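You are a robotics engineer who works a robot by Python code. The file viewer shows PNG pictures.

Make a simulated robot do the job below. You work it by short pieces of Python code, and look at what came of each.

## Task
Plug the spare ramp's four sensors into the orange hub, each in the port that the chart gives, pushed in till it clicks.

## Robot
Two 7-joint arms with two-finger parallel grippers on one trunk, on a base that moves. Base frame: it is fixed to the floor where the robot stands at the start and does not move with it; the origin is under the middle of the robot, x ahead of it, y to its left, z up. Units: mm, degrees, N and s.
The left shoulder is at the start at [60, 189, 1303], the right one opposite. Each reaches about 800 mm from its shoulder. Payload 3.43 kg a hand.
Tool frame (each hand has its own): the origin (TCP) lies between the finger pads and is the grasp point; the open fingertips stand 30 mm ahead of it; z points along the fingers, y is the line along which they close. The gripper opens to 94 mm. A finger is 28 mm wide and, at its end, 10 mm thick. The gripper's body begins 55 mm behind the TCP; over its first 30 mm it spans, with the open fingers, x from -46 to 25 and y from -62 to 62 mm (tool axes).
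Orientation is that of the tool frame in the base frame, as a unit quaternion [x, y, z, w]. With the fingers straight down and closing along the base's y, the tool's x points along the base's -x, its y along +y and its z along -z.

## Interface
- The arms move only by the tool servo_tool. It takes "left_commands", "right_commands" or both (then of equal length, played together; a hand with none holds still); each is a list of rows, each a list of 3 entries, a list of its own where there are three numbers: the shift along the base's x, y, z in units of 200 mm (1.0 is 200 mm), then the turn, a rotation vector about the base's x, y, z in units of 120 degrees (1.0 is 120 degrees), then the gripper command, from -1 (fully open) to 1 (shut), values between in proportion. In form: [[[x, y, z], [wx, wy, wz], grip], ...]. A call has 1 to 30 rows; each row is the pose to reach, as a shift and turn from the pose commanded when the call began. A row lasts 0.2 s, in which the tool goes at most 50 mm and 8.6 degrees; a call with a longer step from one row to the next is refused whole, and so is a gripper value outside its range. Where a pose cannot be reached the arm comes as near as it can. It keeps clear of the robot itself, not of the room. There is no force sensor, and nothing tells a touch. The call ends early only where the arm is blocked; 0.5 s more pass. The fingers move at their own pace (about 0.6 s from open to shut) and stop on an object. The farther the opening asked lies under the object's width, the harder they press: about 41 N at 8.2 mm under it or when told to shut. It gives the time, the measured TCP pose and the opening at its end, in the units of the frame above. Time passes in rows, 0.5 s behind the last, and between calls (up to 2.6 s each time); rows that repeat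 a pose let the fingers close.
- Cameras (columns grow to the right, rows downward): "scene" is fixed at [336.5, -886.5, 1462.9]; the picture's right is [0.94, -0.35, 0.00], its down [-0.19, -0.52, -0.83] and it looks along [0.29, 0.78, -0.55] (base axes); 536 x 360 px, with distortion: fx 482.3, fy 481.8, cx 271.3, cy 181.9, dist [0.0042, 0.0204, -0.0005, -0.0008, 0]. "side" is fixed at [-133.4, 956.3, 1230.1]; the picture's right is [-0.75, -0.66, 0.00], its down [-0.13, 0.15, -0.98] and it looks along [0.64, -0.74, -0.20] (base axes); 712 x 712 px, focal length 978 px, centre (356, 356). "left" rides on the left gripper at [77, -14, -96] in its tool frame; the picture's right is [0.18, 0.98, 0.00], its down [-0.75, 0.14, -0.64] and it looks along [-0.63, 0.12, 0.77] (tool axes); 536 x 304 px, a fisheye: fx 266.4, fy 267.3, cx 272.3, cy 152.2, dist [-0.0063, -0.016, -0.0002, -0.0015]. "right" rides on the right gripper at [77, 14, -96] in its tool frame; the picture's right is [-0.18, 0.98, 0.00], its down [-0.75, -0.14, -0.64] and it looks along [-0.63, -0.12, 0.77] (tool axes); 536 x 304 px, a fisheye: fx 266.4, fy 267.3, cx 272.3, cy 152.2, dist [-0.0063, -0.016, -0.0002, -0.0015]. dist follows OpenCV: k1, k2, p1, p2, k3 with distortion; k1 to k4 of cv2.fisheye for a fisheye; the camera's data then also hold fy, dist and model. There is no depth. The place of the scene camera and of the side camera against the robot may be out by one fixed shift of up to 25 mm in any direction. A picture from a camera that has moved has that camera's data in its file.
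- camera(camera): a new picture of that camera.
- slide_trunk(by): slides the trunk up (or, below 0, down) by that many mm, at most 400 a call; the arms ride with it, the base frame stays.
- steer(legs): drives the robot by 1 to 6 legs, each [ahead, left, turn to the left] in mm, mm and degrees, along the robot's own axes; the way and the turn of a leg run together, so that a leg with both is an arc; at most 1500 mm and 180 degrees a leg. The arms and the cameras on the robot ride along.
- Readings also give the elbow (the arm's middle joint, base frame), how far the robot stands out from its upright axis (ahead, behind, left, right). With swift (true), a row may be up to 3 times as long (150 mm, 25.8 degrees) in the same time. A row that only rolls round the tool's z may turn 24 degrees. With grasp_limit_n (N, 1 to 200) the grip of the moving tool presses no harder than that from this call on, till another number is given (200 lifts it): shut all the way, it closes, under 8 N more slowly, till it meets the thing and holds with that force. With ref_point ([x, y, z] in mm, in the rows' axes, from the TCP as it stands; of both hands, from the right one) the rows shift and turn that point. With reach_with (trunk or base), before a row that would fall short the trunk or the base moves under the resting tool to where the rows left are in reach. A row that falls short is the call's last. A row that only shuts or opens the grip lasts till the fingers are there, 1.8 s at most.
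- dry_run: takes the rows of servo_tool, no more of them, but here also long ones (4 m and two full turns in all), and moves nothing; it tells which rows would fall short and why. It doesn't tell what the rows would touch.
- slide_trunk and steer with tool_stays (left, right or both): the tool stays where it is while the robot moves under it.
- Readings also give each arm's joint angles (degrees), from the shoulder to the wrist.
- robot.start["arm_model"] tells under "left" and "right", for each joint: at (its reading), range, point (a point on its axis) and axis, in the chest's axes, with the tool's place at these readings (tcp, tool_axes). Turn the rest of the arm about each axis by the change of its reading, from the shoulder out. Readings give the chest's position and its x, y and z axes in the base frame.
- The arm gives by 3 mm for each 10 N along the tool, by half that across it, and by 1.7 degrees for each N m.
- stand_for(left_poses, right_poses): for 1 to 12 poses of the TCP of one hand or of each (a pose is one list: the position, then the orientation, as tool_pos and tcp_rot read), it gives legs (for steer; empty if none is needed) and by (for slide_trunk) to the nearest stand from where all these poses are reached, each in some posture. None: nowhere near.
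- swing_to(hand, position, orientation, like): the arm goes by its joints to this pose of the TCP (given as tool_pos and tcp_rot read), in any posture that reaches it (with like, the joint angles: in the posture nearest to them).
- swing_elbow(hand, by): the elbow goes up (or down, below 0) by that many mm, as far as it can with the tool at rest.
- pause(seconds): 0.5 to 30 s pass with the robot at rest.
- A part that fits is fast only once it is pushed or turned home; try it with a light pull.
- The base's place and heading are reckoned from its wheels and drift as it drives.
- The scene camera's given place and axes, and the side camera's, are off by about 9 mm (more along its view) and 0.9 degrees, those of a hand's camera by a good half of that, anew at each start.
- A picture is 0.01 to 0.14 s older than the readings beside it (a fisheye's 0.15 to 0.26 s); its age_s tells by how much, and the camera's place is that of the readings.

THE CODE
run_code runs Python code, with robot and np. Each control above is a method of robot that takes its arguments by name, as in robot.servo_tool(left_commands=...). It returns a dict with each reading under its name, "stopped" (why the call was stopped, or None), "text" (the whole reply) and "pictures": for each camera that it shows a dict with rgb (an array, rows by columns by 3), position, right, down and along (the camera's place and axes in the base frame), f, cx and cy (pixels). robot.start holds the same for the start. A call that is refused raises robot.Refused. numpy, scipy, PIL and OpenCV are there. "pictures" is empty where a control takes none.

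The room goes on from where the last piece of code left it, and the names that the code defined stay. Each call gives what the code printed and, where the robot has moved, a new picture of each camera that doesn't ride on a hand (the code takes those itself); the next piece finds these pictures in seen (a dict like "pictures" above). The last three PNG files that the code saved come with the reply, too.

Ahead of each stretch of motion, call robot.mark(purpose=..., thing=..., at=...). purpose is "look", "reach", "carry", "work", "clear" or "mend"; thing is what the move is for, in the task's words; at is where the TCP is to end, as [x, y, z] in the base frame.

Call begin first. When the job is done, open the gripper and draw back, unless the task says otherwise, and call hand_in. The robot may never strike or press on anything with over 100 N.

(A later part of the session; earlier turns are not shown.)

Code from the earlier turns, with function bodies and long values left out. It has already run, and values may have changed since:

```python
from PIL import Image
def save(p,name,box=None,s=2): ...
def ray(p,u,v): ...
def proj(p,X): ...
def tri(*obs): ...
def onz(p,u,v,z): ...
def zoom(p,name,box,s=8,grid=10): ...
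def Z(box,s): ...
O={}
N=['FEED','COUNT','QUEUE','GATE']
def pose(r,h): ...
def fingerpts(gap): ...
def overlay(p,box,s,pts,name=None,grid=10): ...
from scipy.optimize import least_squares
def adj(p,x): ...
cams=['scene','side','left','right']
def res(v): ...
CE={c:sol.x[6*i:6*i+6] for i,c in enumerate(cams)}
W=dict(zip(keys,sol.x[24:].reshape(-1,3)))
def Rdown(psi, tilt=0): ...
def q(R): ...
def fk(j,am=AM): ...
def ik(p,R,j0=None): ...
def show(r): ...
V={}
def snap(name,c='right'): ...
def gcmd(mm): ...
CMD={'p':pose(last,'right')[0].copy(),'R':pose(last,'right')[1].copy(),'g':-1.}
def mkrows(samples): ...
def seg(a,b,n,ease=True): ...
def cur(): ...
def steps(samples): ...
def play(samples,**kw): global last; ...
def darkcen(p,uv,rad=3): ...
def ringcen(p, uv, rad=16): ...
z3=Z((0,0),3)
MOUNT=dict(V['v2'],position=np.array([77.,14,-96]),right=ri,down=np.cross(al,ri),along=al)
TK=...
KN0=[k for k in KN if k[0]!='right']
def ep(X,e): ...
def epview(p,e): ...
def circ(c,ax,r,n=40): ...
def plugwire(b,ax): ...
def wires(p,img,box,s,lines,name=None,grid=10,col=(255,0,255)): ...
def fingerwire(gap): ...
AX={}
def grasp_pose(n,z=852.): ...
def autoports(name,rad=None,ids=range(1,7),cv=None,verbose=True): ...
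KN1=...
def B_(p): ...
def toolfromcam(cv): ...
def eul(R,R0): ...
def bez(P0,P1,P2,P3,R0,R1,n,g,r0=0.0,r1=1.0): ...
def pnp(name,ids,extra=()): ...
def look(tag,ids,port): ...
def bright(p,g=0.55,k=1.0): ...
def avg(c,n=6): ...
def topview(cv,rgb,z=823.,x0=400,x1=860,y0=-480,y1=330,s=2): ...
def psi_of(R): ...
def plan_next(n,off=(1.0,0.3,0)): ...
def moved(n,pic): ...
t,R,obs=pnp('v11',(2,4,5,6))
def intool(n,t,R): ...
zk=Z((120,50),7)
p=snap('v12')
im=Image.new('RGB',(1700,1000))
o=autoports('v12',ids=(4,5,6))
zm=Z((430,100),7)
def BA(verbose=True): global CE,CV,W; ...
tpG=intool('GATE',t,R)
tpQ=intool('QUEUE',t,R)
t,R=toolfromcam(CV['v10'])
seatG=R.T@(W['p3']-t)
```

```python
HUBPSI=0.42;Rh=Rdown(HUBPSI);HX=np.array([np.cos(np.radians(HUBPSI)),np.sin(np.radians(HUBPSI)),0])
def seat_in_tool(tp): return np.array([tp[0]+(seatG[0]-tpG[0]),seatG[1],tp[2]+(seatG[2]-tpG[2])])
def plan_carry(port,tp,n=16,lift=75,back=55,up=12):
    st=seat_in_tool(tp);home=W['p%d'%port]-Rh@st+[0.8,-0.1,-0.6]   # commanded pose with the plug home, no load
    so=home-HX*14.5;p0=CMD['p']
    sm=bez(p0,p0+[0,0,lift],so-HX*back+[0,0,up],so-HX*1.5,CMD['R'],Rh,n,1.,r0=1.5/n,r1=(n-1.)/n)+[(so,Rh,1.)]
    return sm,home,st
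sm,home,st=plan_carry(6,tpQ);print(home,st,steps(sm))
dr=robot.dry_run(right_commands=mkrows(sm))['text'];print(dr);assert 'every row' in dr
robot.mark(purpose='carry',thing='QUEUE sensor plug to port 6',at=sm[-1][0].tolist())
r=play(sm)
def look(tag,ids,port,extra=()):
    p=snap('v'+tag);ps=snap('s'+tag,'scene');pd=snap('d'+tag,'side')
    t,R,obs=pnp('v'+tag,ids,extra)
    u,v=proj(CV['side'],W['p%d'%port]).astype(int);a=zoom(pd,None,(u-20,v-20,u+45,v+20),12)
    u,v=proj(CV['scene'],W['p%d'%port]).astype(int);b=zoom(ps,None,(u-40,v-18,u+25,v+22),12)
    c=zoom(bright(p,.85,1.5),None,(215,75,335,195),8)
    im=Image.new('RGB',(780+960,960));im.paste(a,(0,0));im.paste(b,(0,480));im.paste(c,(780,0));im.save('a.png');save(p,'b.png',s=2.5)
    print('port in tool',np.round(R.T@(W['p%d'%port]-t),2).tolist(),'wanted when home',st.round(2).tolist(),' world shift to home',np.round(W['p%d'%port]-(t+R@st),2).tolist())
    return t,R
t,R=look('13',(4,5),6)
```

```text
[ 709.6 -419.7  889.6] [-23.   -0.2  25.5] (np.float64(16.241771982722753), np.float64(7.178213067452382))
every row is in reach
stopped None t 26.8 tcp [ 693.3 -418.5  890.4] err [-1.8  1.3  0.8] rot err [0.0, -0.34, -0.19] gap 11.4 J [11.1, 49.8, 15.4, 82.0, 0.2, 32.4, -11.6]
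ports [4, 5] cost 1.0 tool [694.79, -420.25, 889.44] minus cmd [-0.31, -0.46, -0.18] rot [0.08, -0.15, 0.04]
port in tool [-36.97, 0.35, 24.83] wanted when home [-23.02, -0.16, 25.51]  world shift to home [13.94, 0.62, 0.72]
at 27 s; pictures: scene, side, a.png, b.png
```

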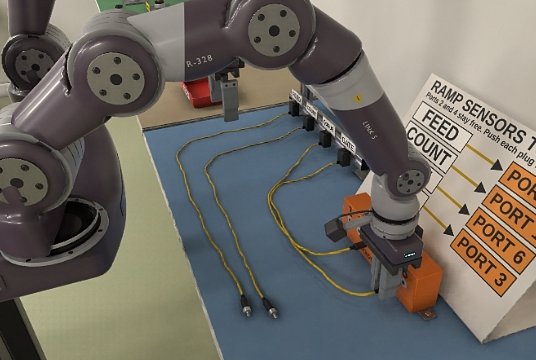

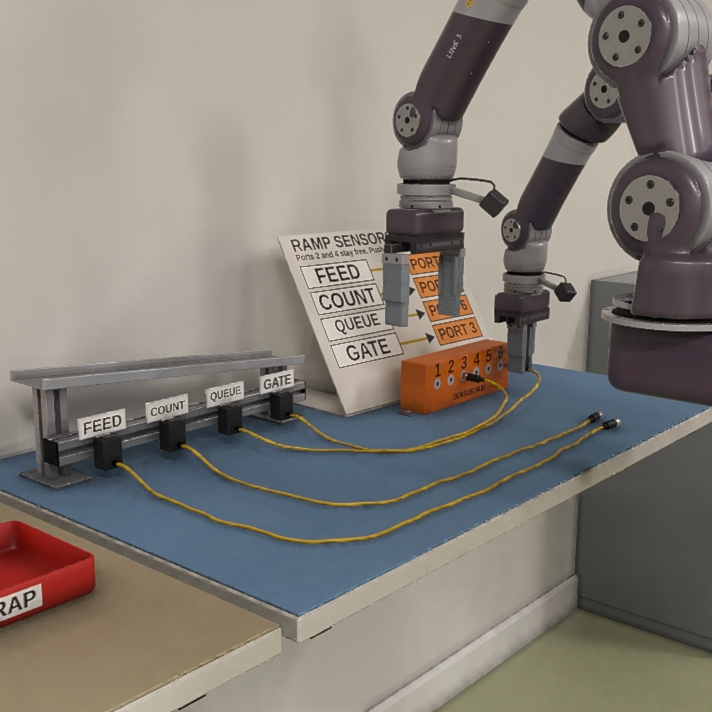

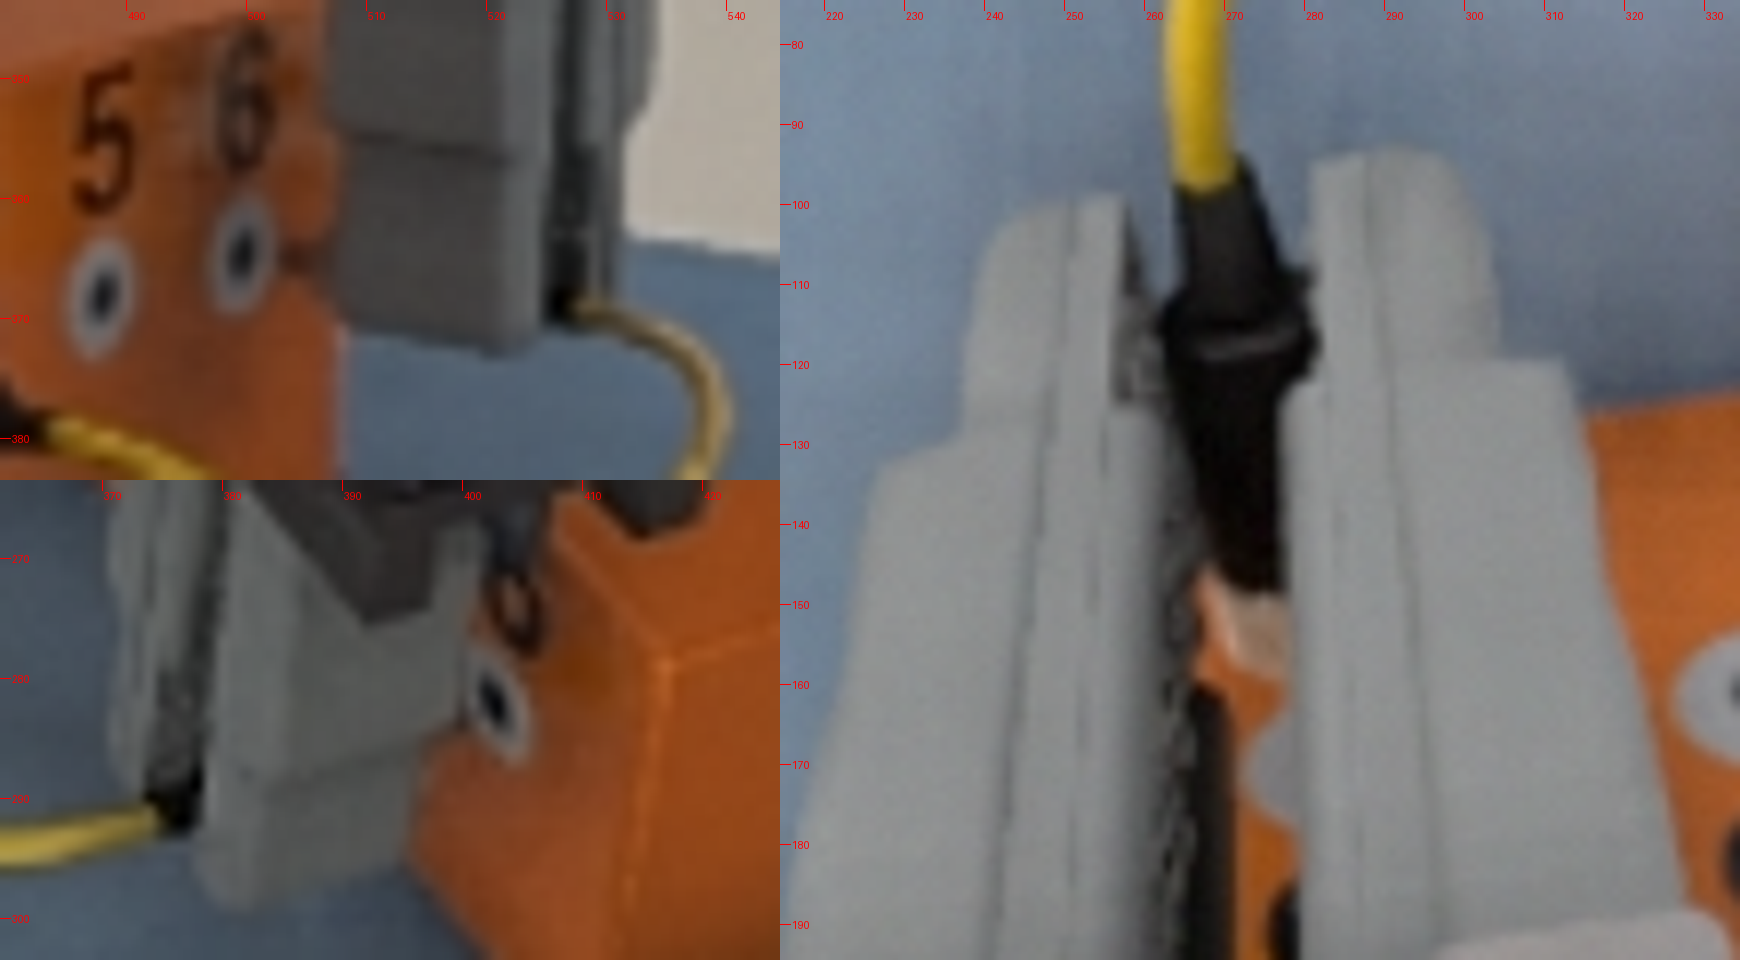

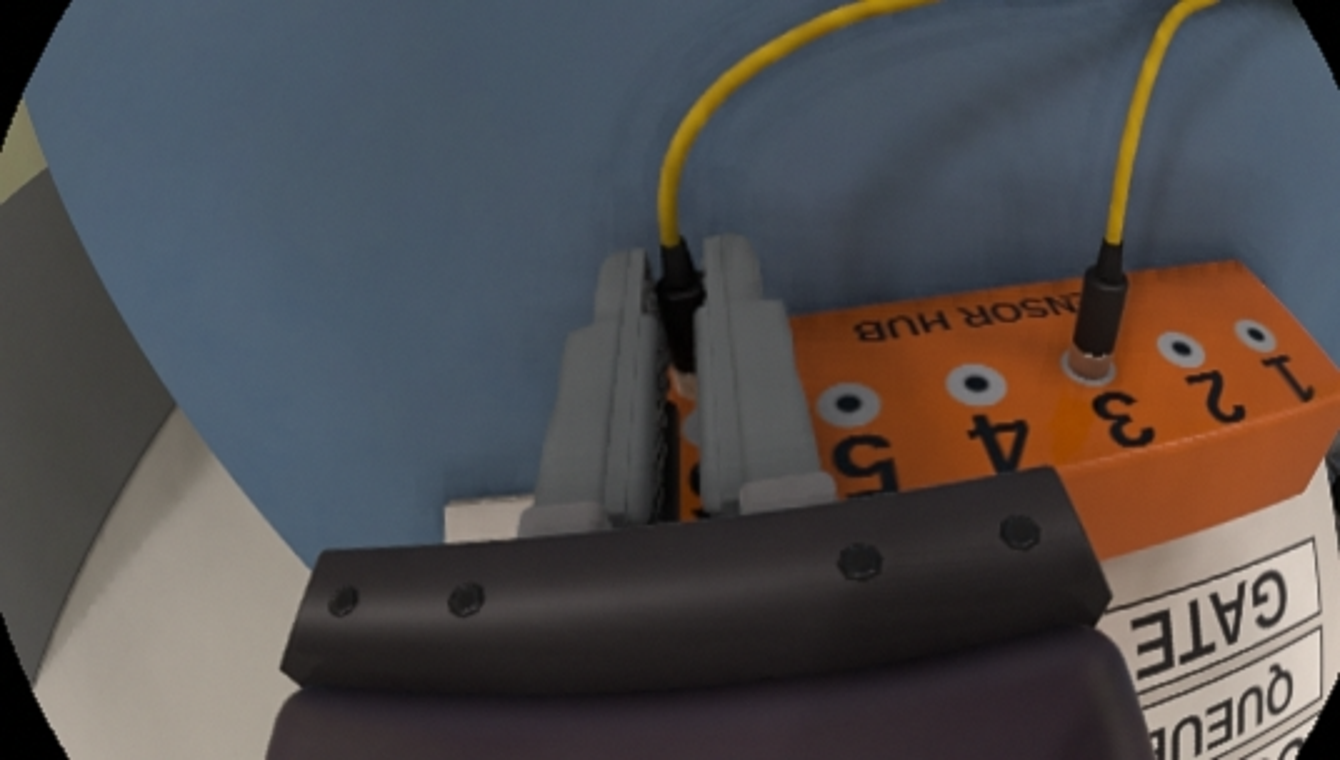

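```python
t,R,_=pnp('v13',(1,2,4,5));sh=W['p6']-(t+R@st);print(sh.round(2).tolist())
def insert(name,port,dy,dz,ids):
    base=CMD['p']+[0,dy,dz]
    robot.mark(purpose='work',thing='%s sensor plug into port %d'%(name,port),at=(base+HX*14.5).round(1).tolist())
    r=play([(base+HX*s,Rh,1.) for s in (2.5,5,8,12,16)])
    snap('vi');t,R,_=pnp('vi',ids);left=(W['p%d'%port]-(t+R@st))@HX;print('left to home',round(left,2))
    if r['stopped'] or left>6: return base,False
    r=play([(base+HX*s,Rh,1.) for s in (20,23,25)])
    return base,True
base,ok=insert('QUEUE',6,float(np.clip(sh[1]-0.1,0,0.8)),0.0,(1,2,4,5))
t,R=look('14',(1,2,4,5),6)
```

```text
ports [1, 2, 4, 5] cost 1.5 tool [694.59, -420.3, 889.55] minus cmd [-0.51, -0.52, -0.07] rot [0.18, -0.15, -0.02]
[14.15, 0.65, 0.61]
stopped None t 28.1 tcp [ 703.1 -417.5  889.8] err [-8.   1.6  0.2] rot err [0.11, 0.34, -0.08] gap 11.4 J [10.6, 52.6, 13.9, 78.2, 0.1, 35.8, -11.0]
ports [1, 2, 4, 5] cost 4.8 tool [703.72, -419.4, 890.17] minus cmd [-7.38, -0.28, 0.56] rot [0.18, 0.66, -0.14]
left to home 5.37
stopped None t 28.9 tcp [ 709.1 -417.9  890.4] err [-11.    1.2   0.8] rot err [0.11, 0.92, -0.19] gap 11.4 J [10.5, 54.1, 13.0, 76.2, -0.1, 37.8, -10.7]
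ports [1, 2, 4, 5] cost 2.2 tool [708.94, -419.5, 890.75] minus cmd [-11.16, -0.45, 1.13] rot [0.07, 0.88, -0.25]
port in tool [-23.28, -0.17, 25.69] wanted when home [-23.02, -0.16, 25.51]  world shift to home [0.25, -0.01, -0.18]
at 29 s; pictures: scene, side, a.png, b.png
```

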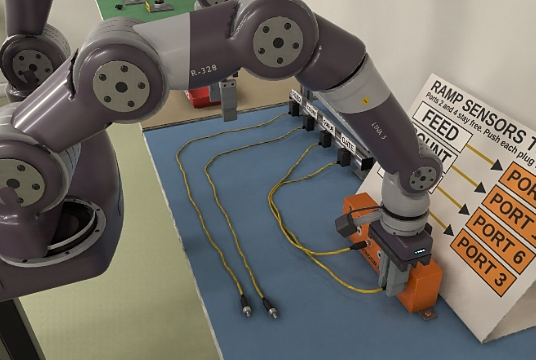

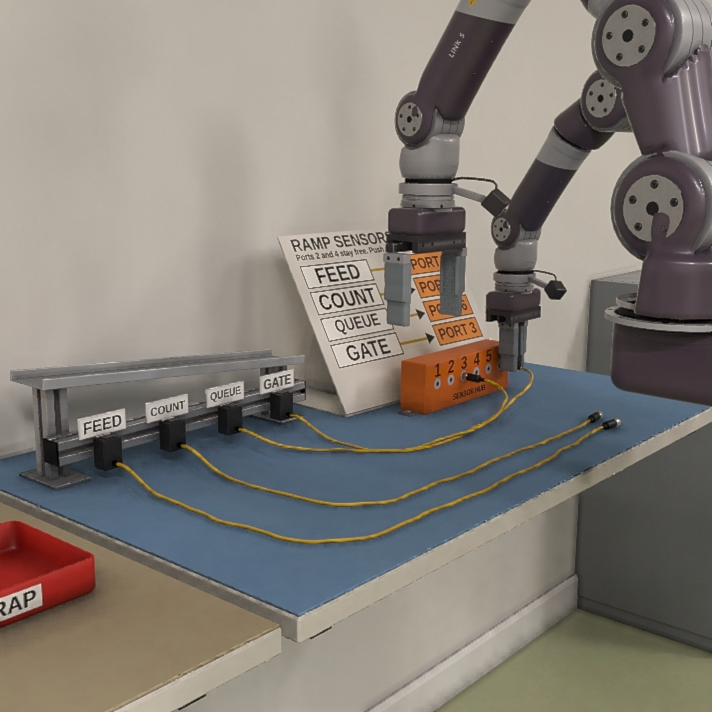

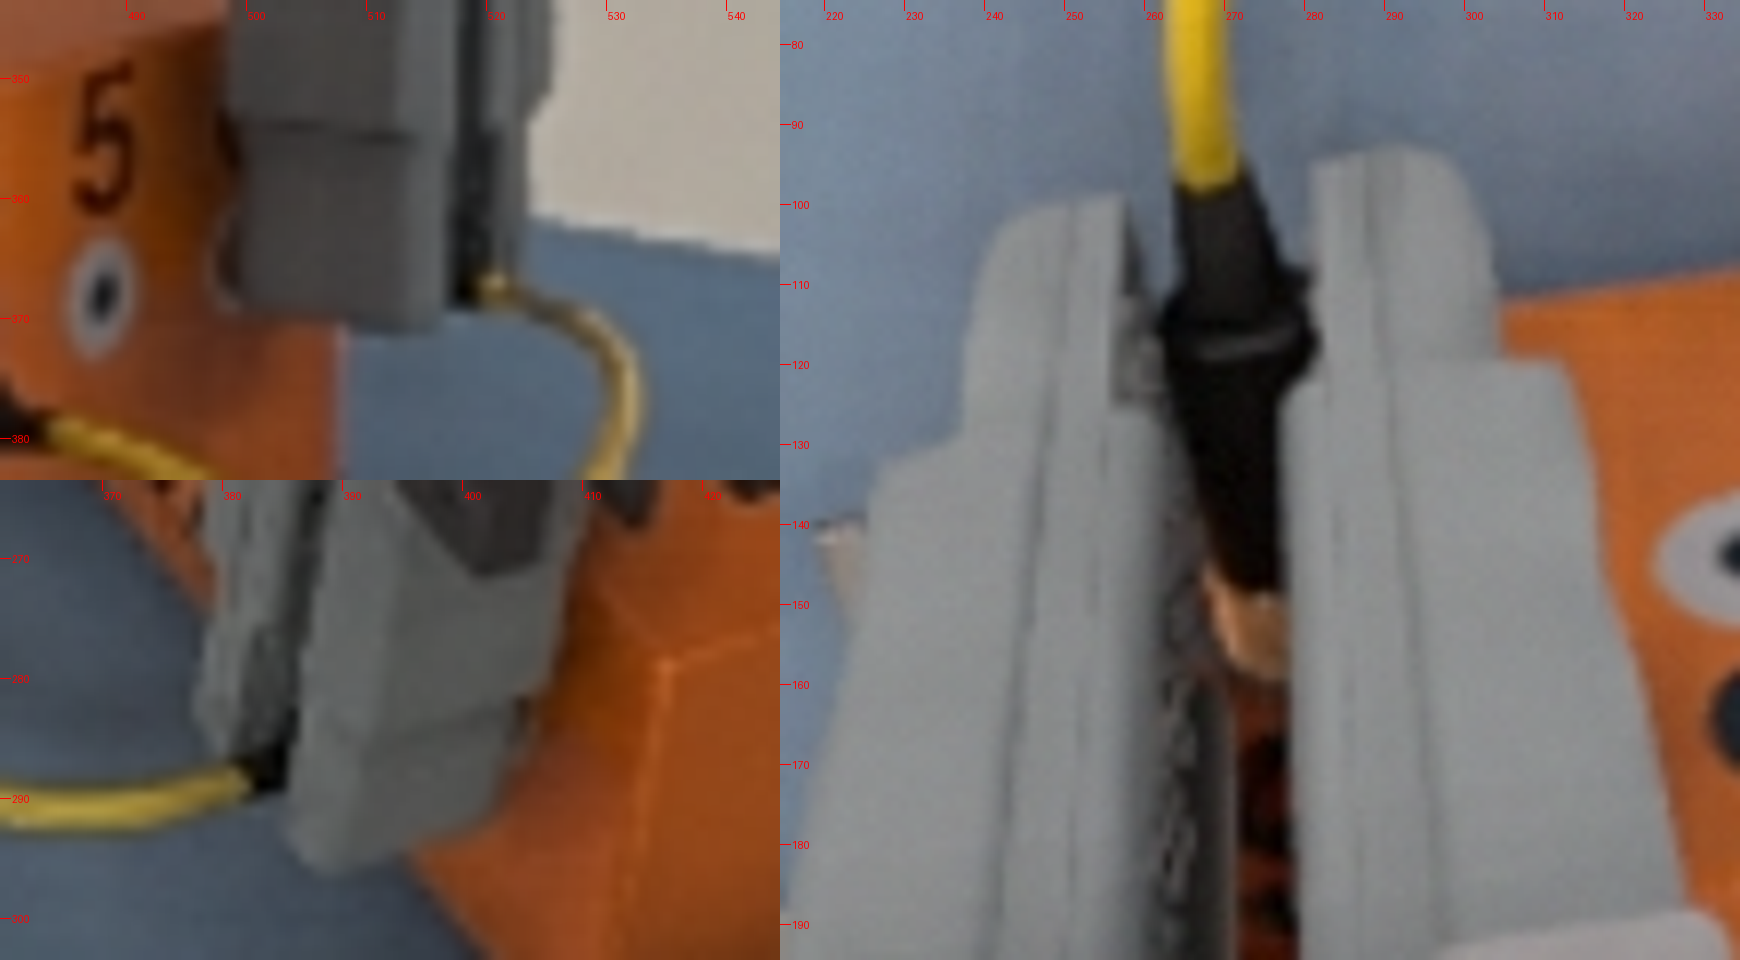

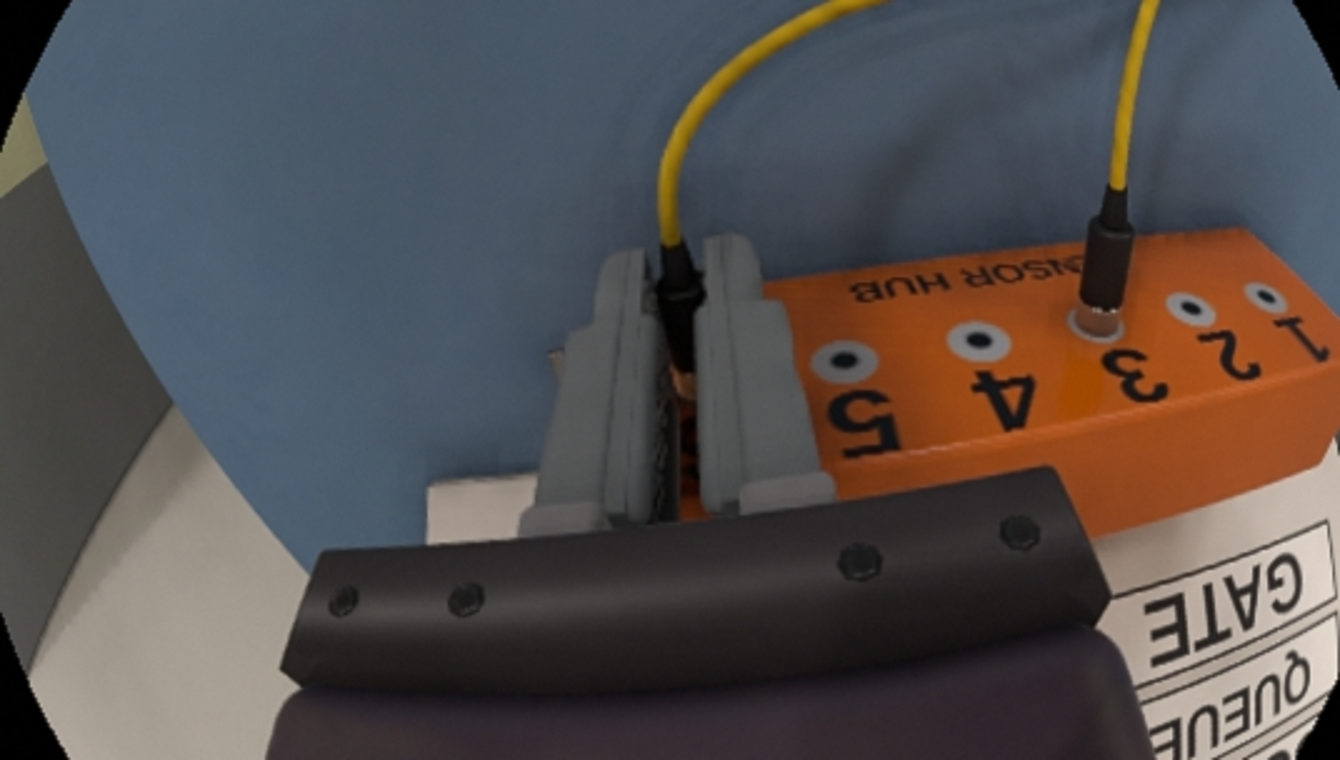

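```python
def pull(name,base):
    robot.mark(purpose='work',thing='%s sensor plug, light pull'%name,at=(base+HX*9.3).round(1).tolist())
    return play([(base+HX*s,Rh,1.) for s in (17,11,9.3)])
r=pull('QUEUE',base)
t,R=look('15',(1,2,4,5),6)
print([moved(n,V['s15']) for n in N[:2]])
```

```text
stopped None t 29.7 tcp [ 708.8 -418.2  889.6] err [ 4.4  1.  -0. ] rot err [0.0, -0.57, -0.19] gap 11.4 J [10.7, 51.4, 14.6, 79.4, 0.2, 33.8, -11.3]
ports [1, 2, 4, 5] cost 2.4 tool [708.3, -419.51, 890.09] minus cmd [3.89, -0.35, 0.48] rot [-0.04, -0.57, -0.25]
port in tool [-23.27, -0.1, 25.62] wanted when home [-23.02, -0.16, 25.51]  world shift to home [0.25, 0.06, -0.11]
[(0.987, (0, 0)), (0.969, (0, 0))]
at 30 s; pictures: scene, side, a.png, b.png
```

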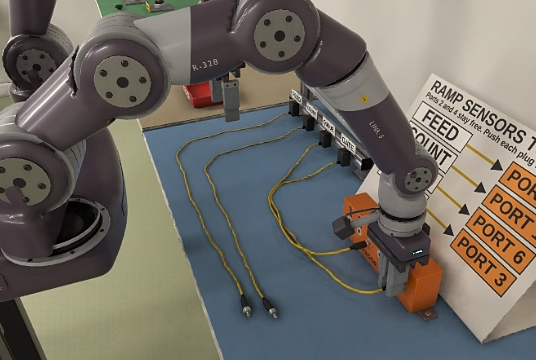

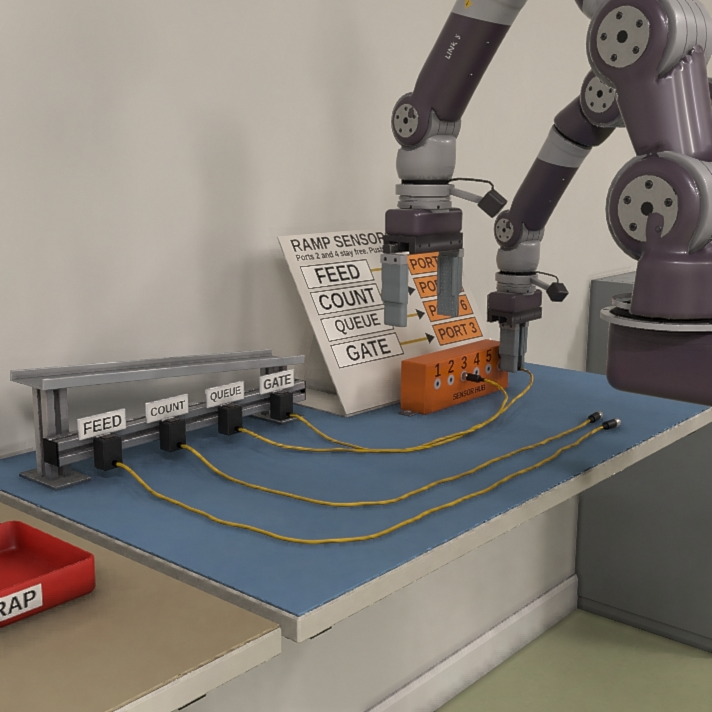

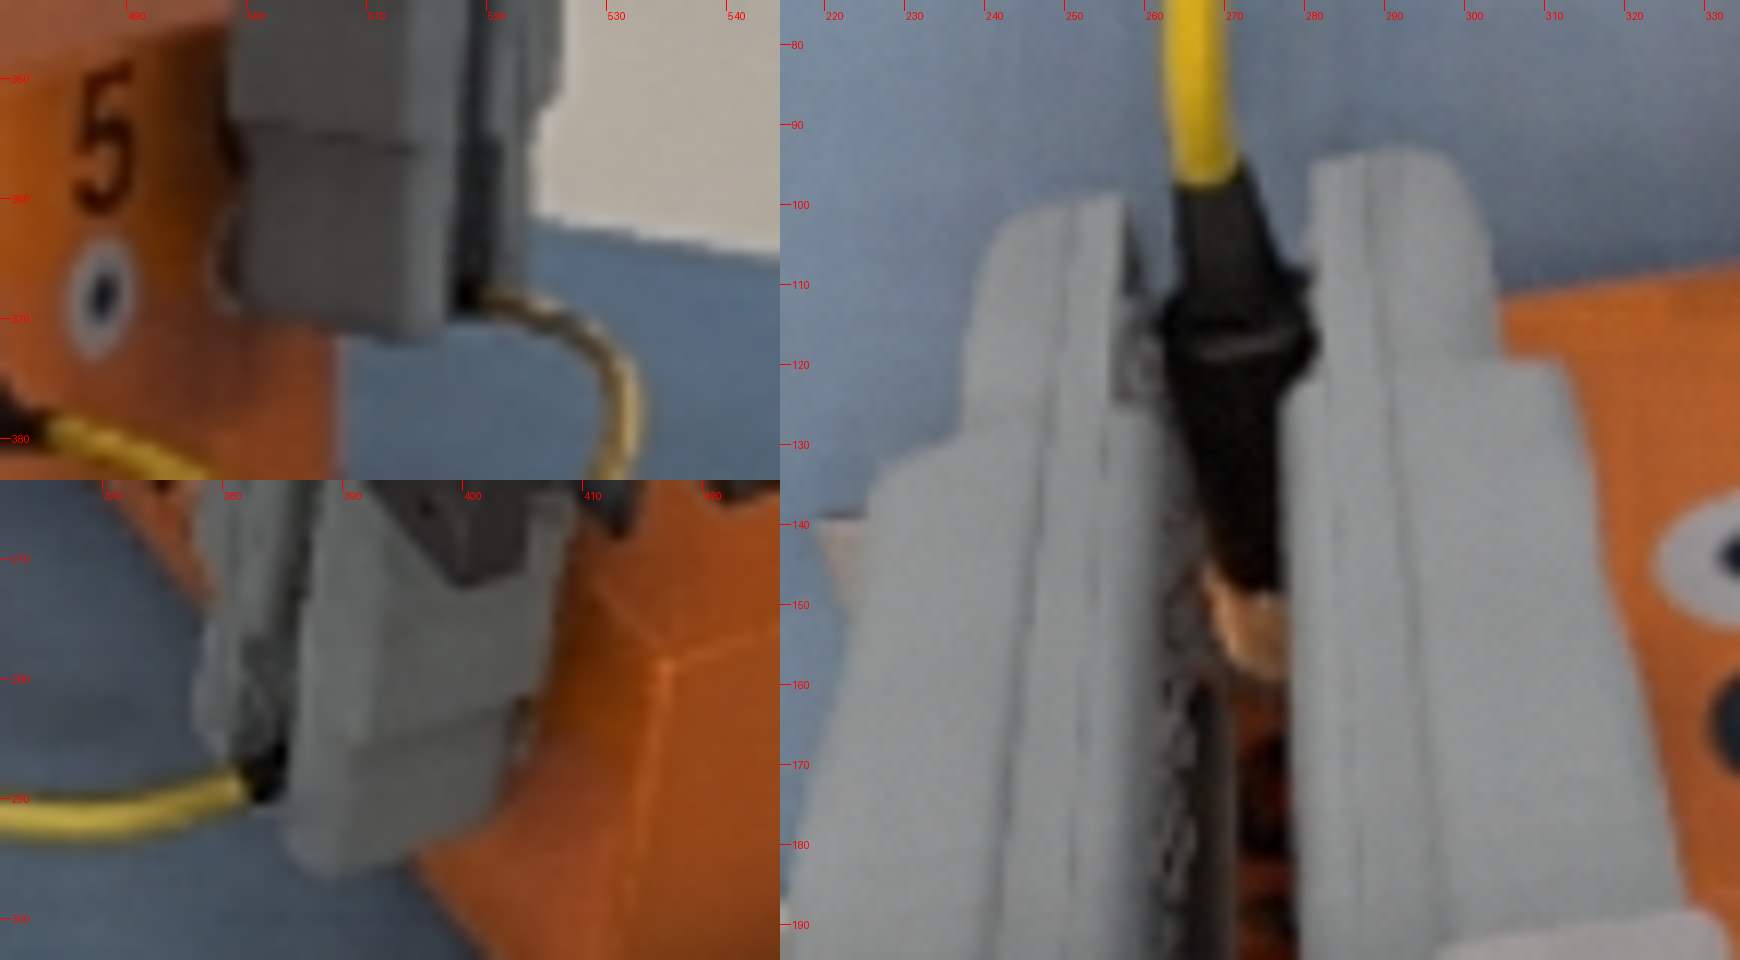

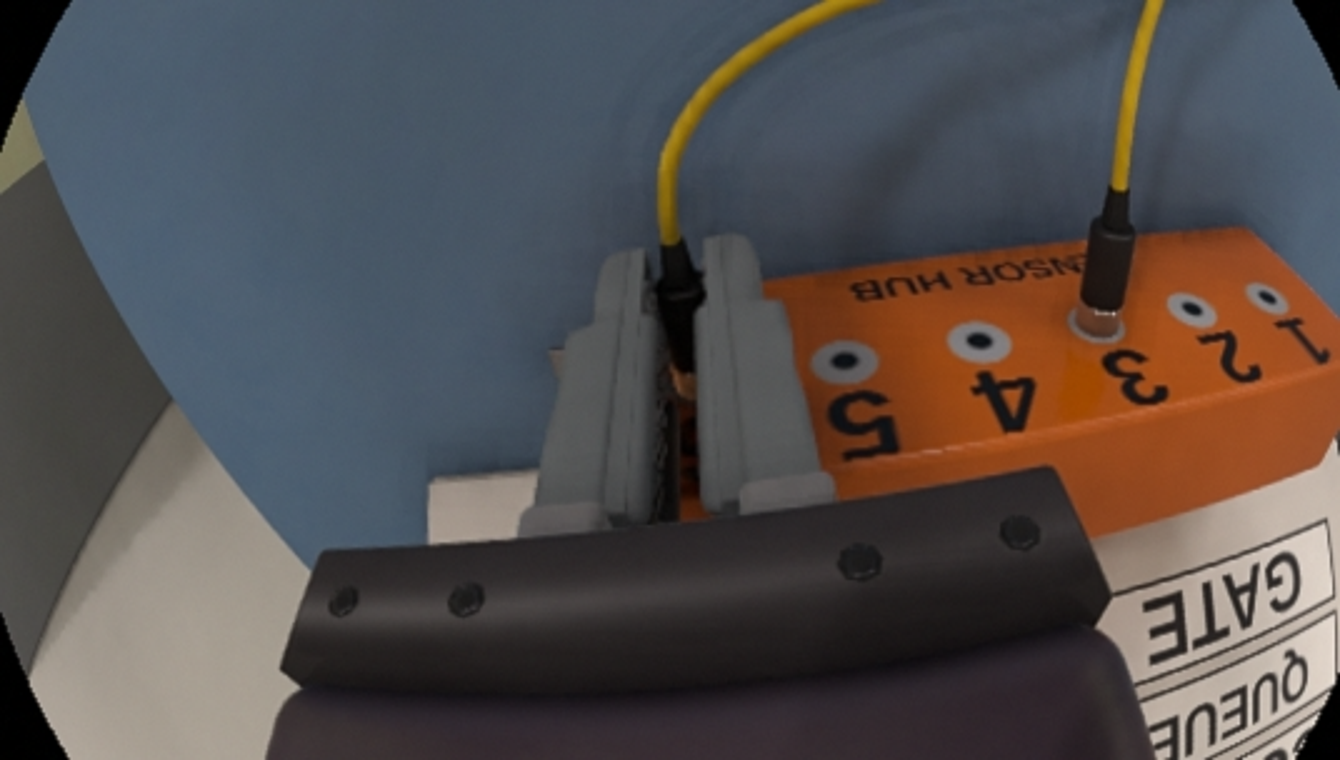

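```python
def plan_next(n,off=(1.4,0.0,0)):
    g,Rg=grasp_pose(n,851.6);g=g+off;p0=CMD['p']
    sm=bez(p0,p0+[-3,0,70],g+[0,0,125],g+[0,0,3],CMD['R'],Rg,18,gcmd(26),r0=2/18,r1=15/18)+[(g,Rg,gcmd(26))]
    return sm,g,Rg
sm,g,Rg=plan_next('COUNT')
dr=robot.dry_run(right_commands=mkrows(sm))['text'];print(steps(sm),dr);assert 'every row' in dr
robot.mark(purpose='clear',thing='QUEUE sensor plug',at=CMD['p'].tolist())
r=play([(CMD['p'].copy(),CMD['R'],gcmd(26))])
robot.mark(purpose='reach',thing='COUNT sensor plug',at=g.tolist())
r=play(sm)
p=snap('v16');save(p,'a.png',s=3)
box=(120,50,330,190)
wires(adj(p,CE['right']),bright(p,.8,1.4),box,7,sum([plugwire(W[n+'_b'],AX[n]) for n in ['FEED','COUNT']],[]),'b.png')
```

```text
(np.float64(19.373058304608893), np.float64(7.455499299619095)) every row is in reach
stopped None t 30.5 tcp [ 703.7 -418.8  890.3] err [-0.7  0.4  0.7] rot err [-0.11, -0.12, -0.08] gap 26.5 J [10.6, 51.4, 14.6, 79.5, -0.1, 34.3, -11.0]
stopped None t 34.8 tcp [ 520.7 -348.3  852.1] err [-0.9  1.2  0.5] rot err [-0.17, 0.15, -0.08] gap 26.5 J [3.5, 28.6, 41.7, 108.9, -5.7, 0.8, 86.1]
at 35 s; pictures: scene, side, a.png, b.png
```

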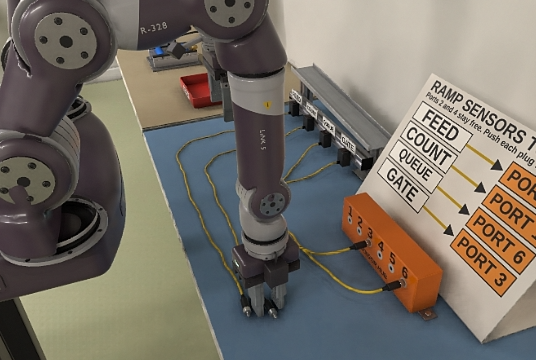

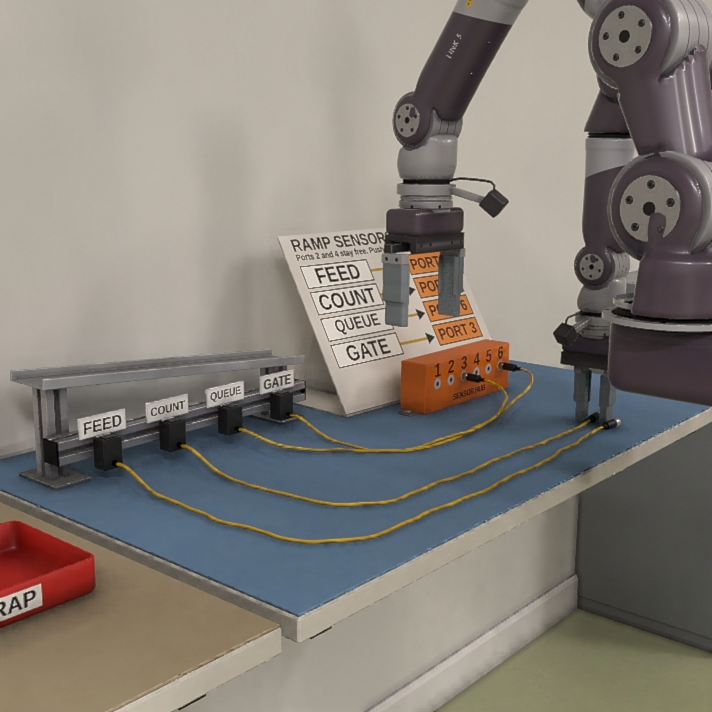

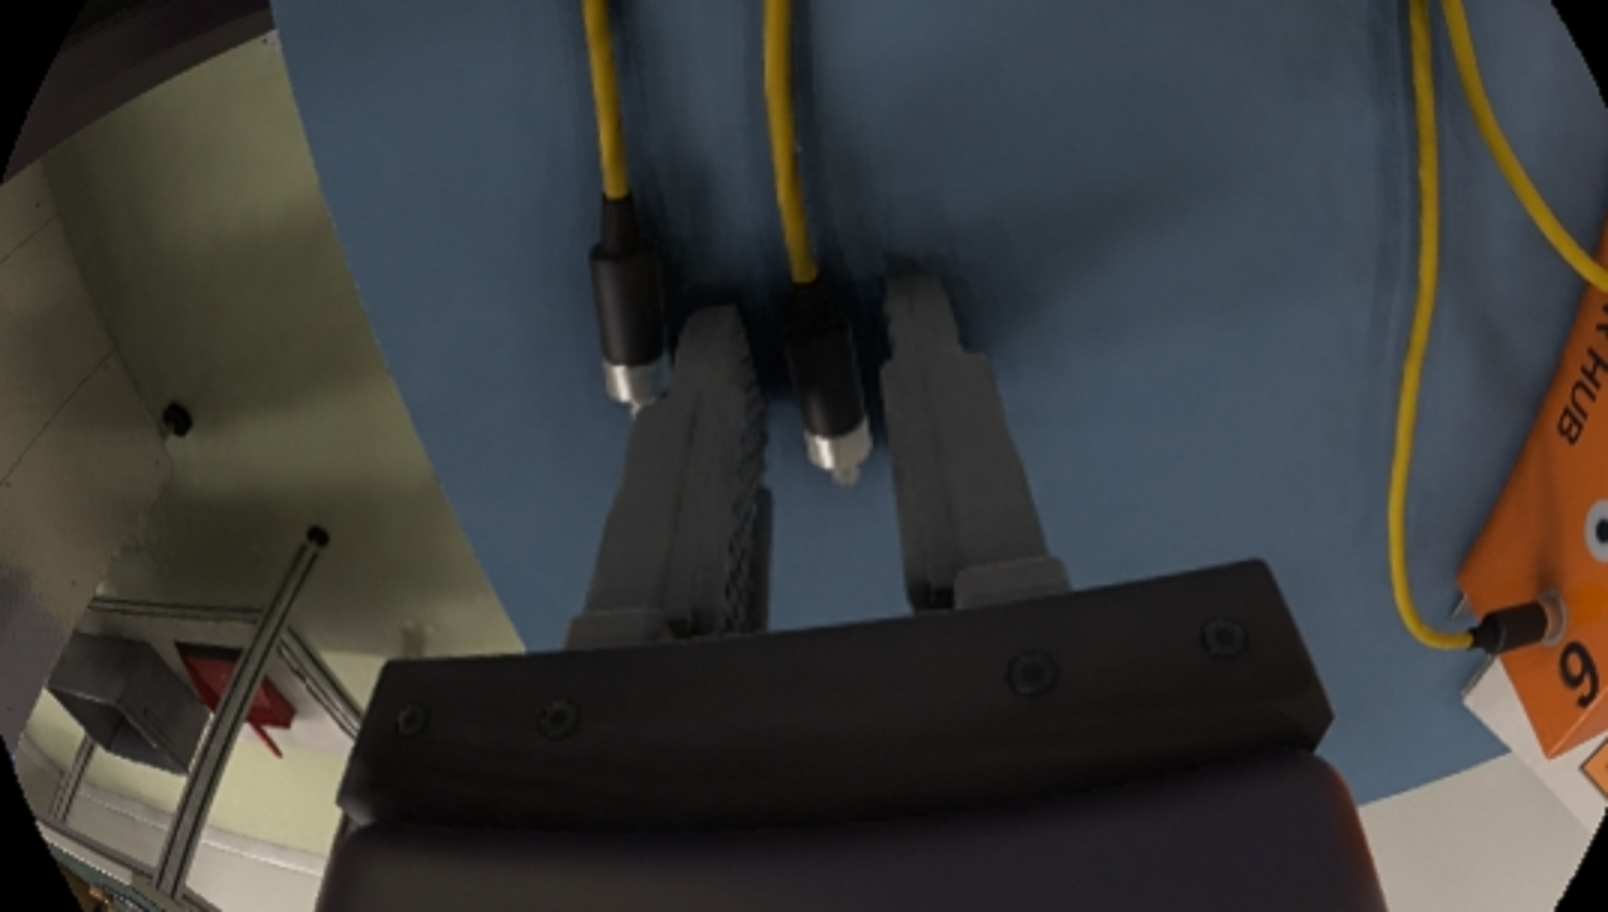

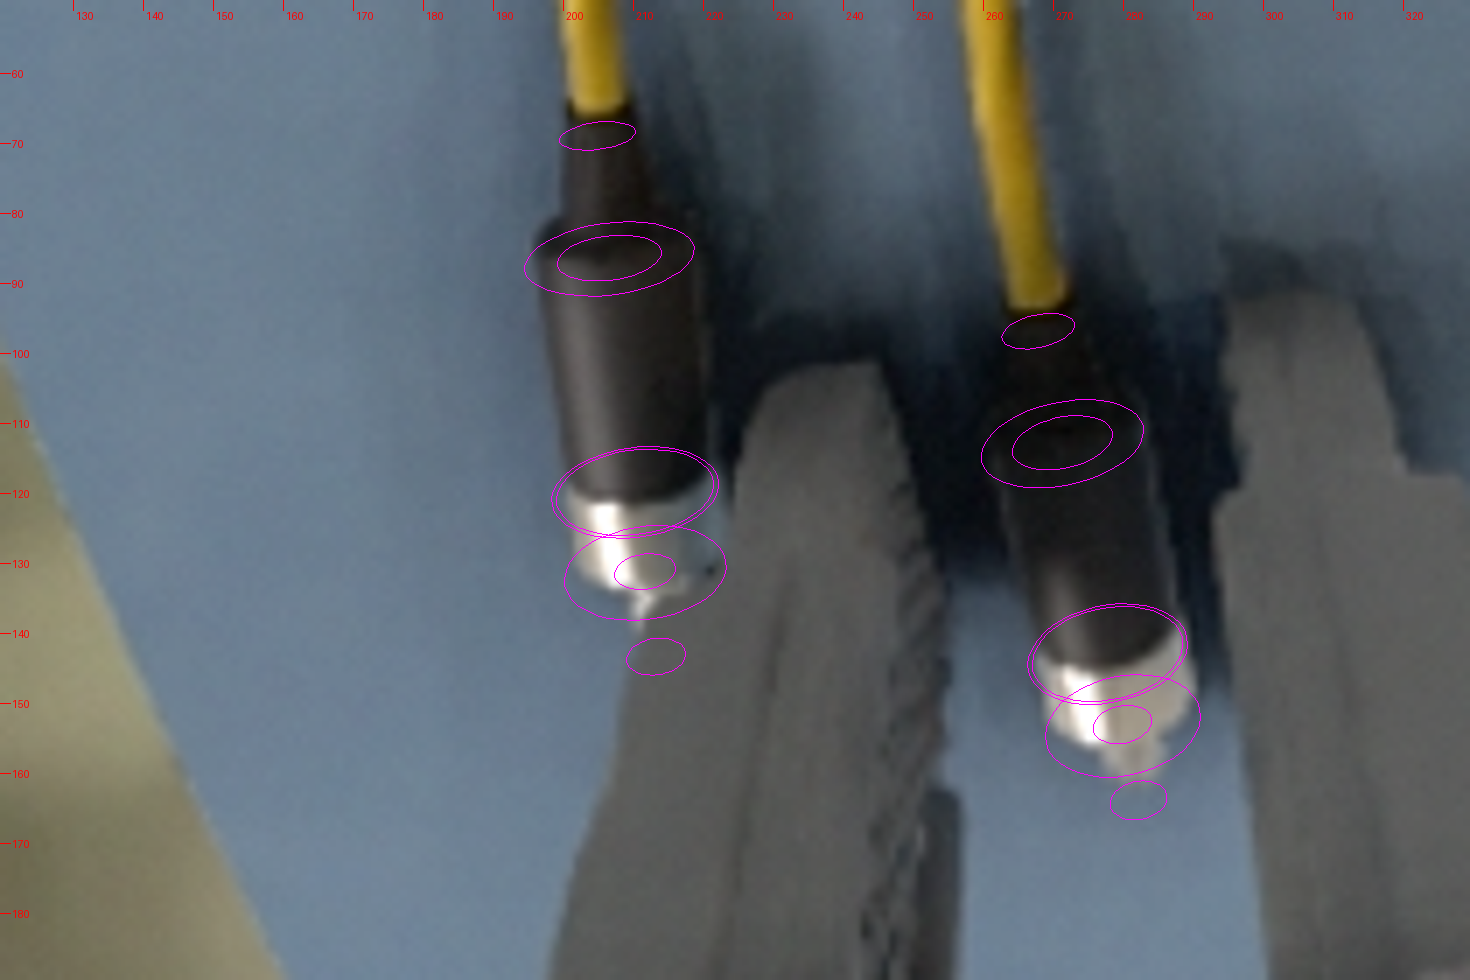

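```python
r=play([(CMD['p'].copy(),CMD['R'],1.)])
p=snap('v17');zoom(bright(p,.8,1.4),'a.png',(120,50,330,190),7);zoom(p,'b.png',(450,140,536,270),8)
print(toolfromcam(adj(p,CE['right']))[0])
```

```text
stopped None t 35.3 tcp [ 520.8 -348.1  852.4] err [-0.8  1.4  0.8] rot err [-0.09, 0.24, -0.08] gap 11.4 J [3.4, 28.6, 41.6, 108.9, -5.7, 0.9, 86.1]
[ 520.4 -348.6  851.5]
at 35 s; pictures: scene, side, a.png, b.png
```

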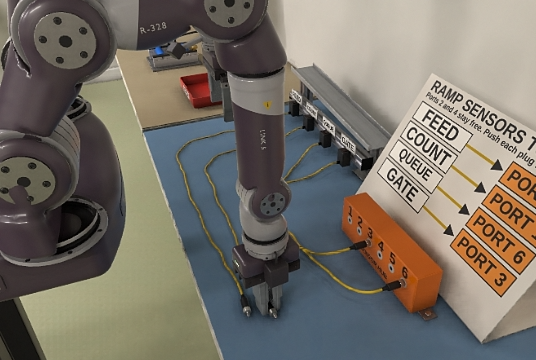

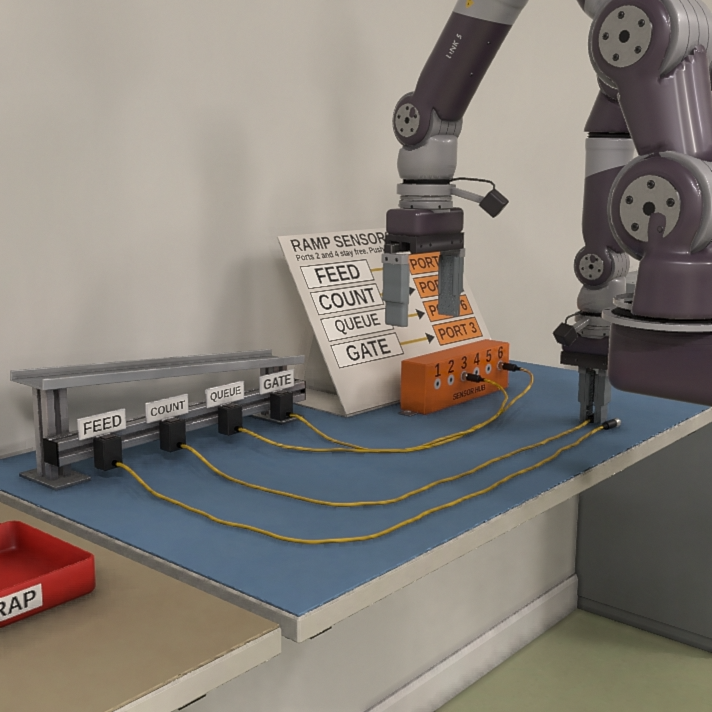

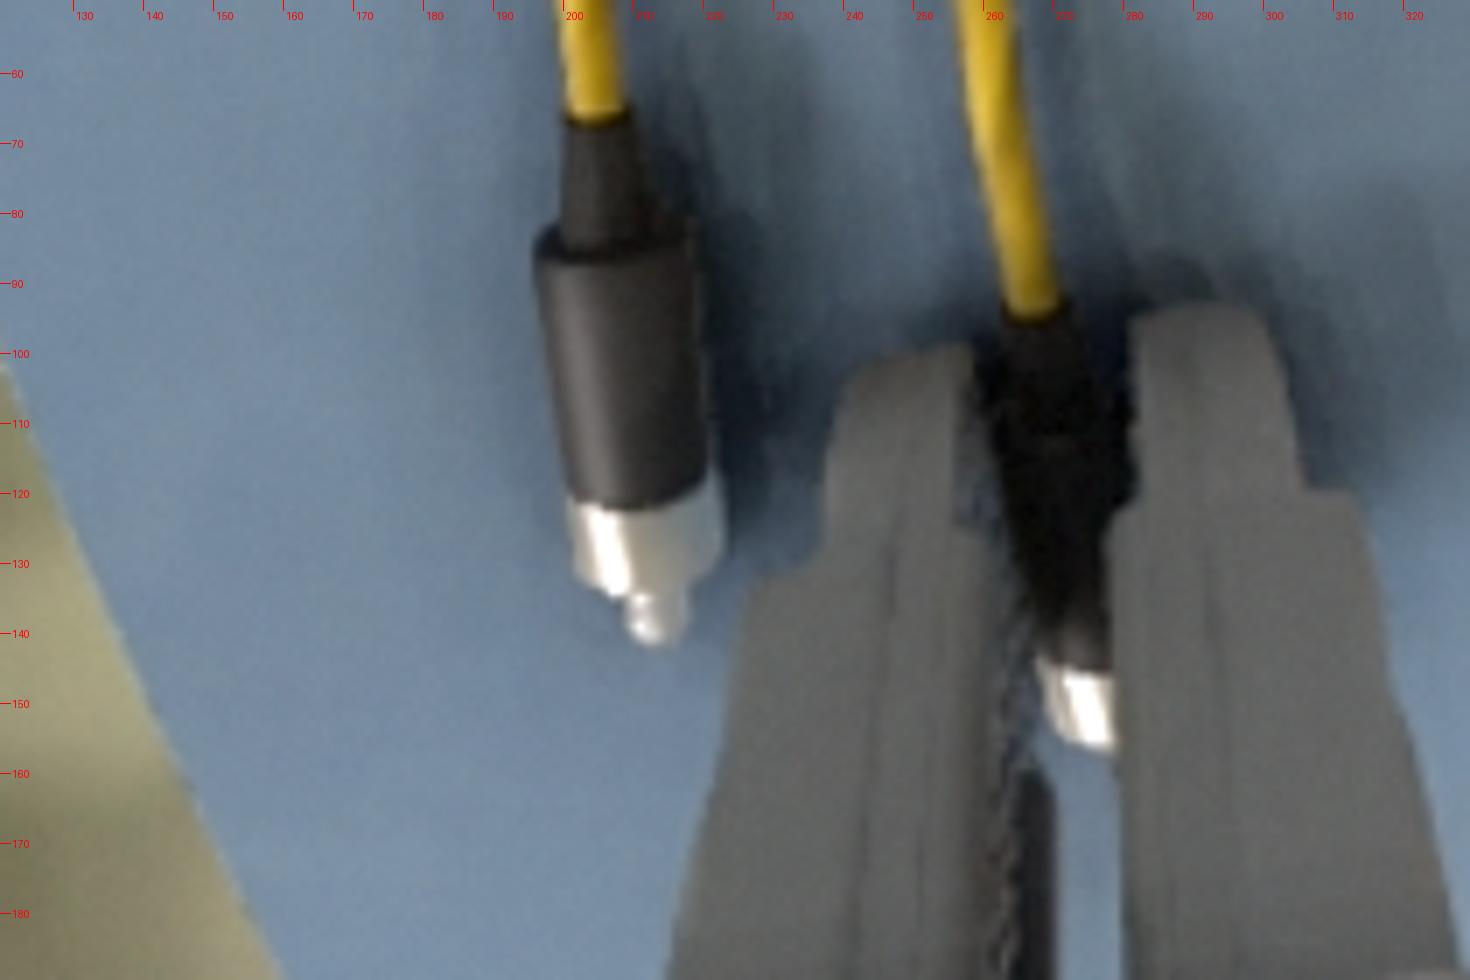

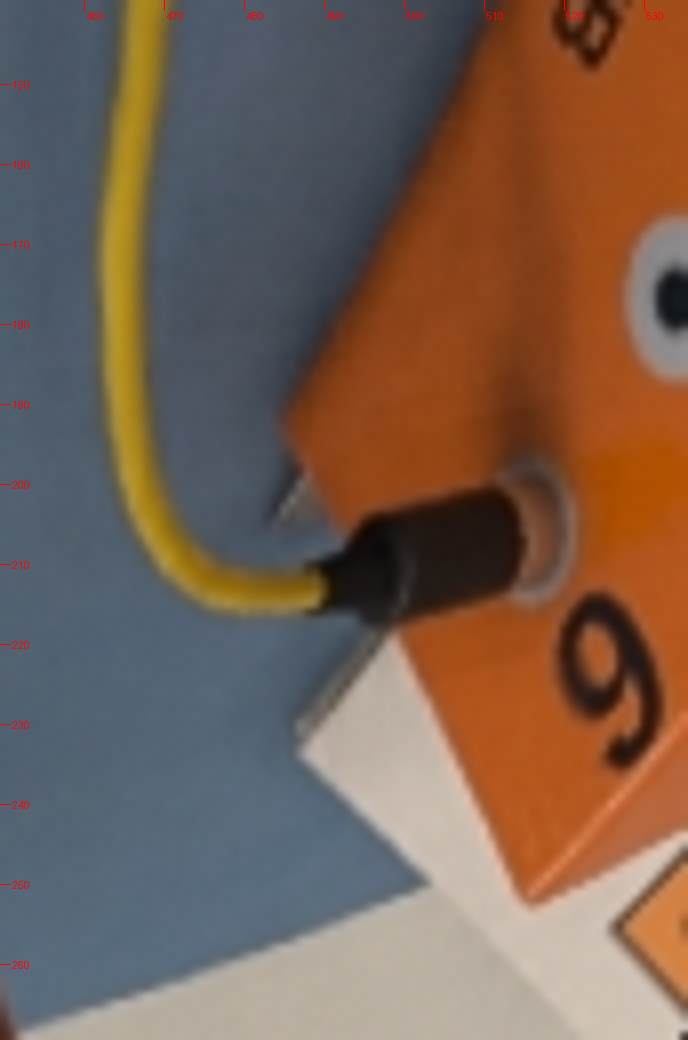

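```python
zn=Z((450,140),8)
def pnp2(name,extra):
    p=V[name];f=lambda x:np.r_[np.concatenate([(proj(adj(p,CE['right']+x),X)-uv)/.6 for X,uv in extra]),x[:3]/.7,x[3:]/.17]
    s=least_squares(f,np.zeros(6));CV[name]=adj(p,CE['right']+s.x);print('cost',round(s.cost,1));return toolfromcam(CV[name])
t,R=pnp2('v17',[(W['FEED_b'],zk(597,117)),(W['FEED_c'],zk(644,512)),(W['FEED_t'],zk(657,622)),(W['hubBR'],zn(281,424)),(W['hubTR'],zn(530,910)),(W['p5'],zn(678,298)),(W['p6']+[.5,0,0],zn(533,531))])
tpC=intool('COUNT',t,R);print(t)
tpC=(tpC+np.array([-29.9,0,25.1]))/2
sm,home,st=plan_carry(1,tpC,n=17,lift=80,back=55,up=18);print(home,st,steps(sm))
for p_,R_,_ in sm: print(p_,round(psi_of(R_)),end=' | ')
dr=robot.dry_run(right_commands=mkrows(sm))['text'];print(dr);assert 'every row' in dr and abs(tpC[2]-25.1)<1
robot.mark(purpose='carry',thing='COUNT sensor plug to port 1',at=sm[-1][0].tolist())
r=play(sm)
t,R=look('18',(2,4,5),1)
```

```text
cost 7.4
COUNT boot [18.7 -0.1 25.1] tip [-29.3  -0.2  24.6]
[ 520.6 -350.1  852.7]
[ 709.9 -239.4  890. ] [-21.3  -0.2  25.9] (np.float64(19.492962480727236), np.float64(6.68214121102287))
[ 522.2 -349.   860.6] -84 | [ 524.2 -347.2  870. ] -82 | [ 528.  -343.7  879.2] -77 | [ 534.1 -338.4  887.7] -72 | [ 542.5 -331.1  894.9] -66 | [ 553.2 -322.1  900.6] -60 | [ 565.8 -311.7  904.6] -53 | [ 580.1 -300.4  907. ] -47 | [ 595.5 -288.8  907.8] -40 | [ 611.4 -277.5  907.2] -33 | [ 627.1 -267.1  905.6] -27 | [ 642.2 -258.1  903.3] -21 | [ 656.1 -250.8  900.5] -15 | [ 668.3 -245.4  897.5] -9 | [ 678.8 -241.9  894.7] -4 | [ 687.3 -240.   892.1] 0 | [ 693.9 -239.5  890. ] 0 | [ 695.4 -239.5  890. ] 0 | every row is in reach
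stopped None t 39.3 tcp [ 694.7 -238.4  889.6] err [-0.7  1.1 -0.4] rot err [-0.11, -0.12, 0.15] gap 11.4 J [-11.8, 51.9, 11.6, 83.9, -0.2, 32.3, 11.2]
ports [4, 5] cost 1.1 tool [693.83, -238.98, 890.31] minus cmd [-1.58, 0.48, 0.3] rot [-0.08, -0.0, 0.13]
port in tool [-36.55, -0.59, 25.61] wanted when home [-21.28, -0.16, 25.91]  world shift to home [15.28, -0.29, 0.3]
at 39 s; pictures: scene, side, a.png, b.png
```

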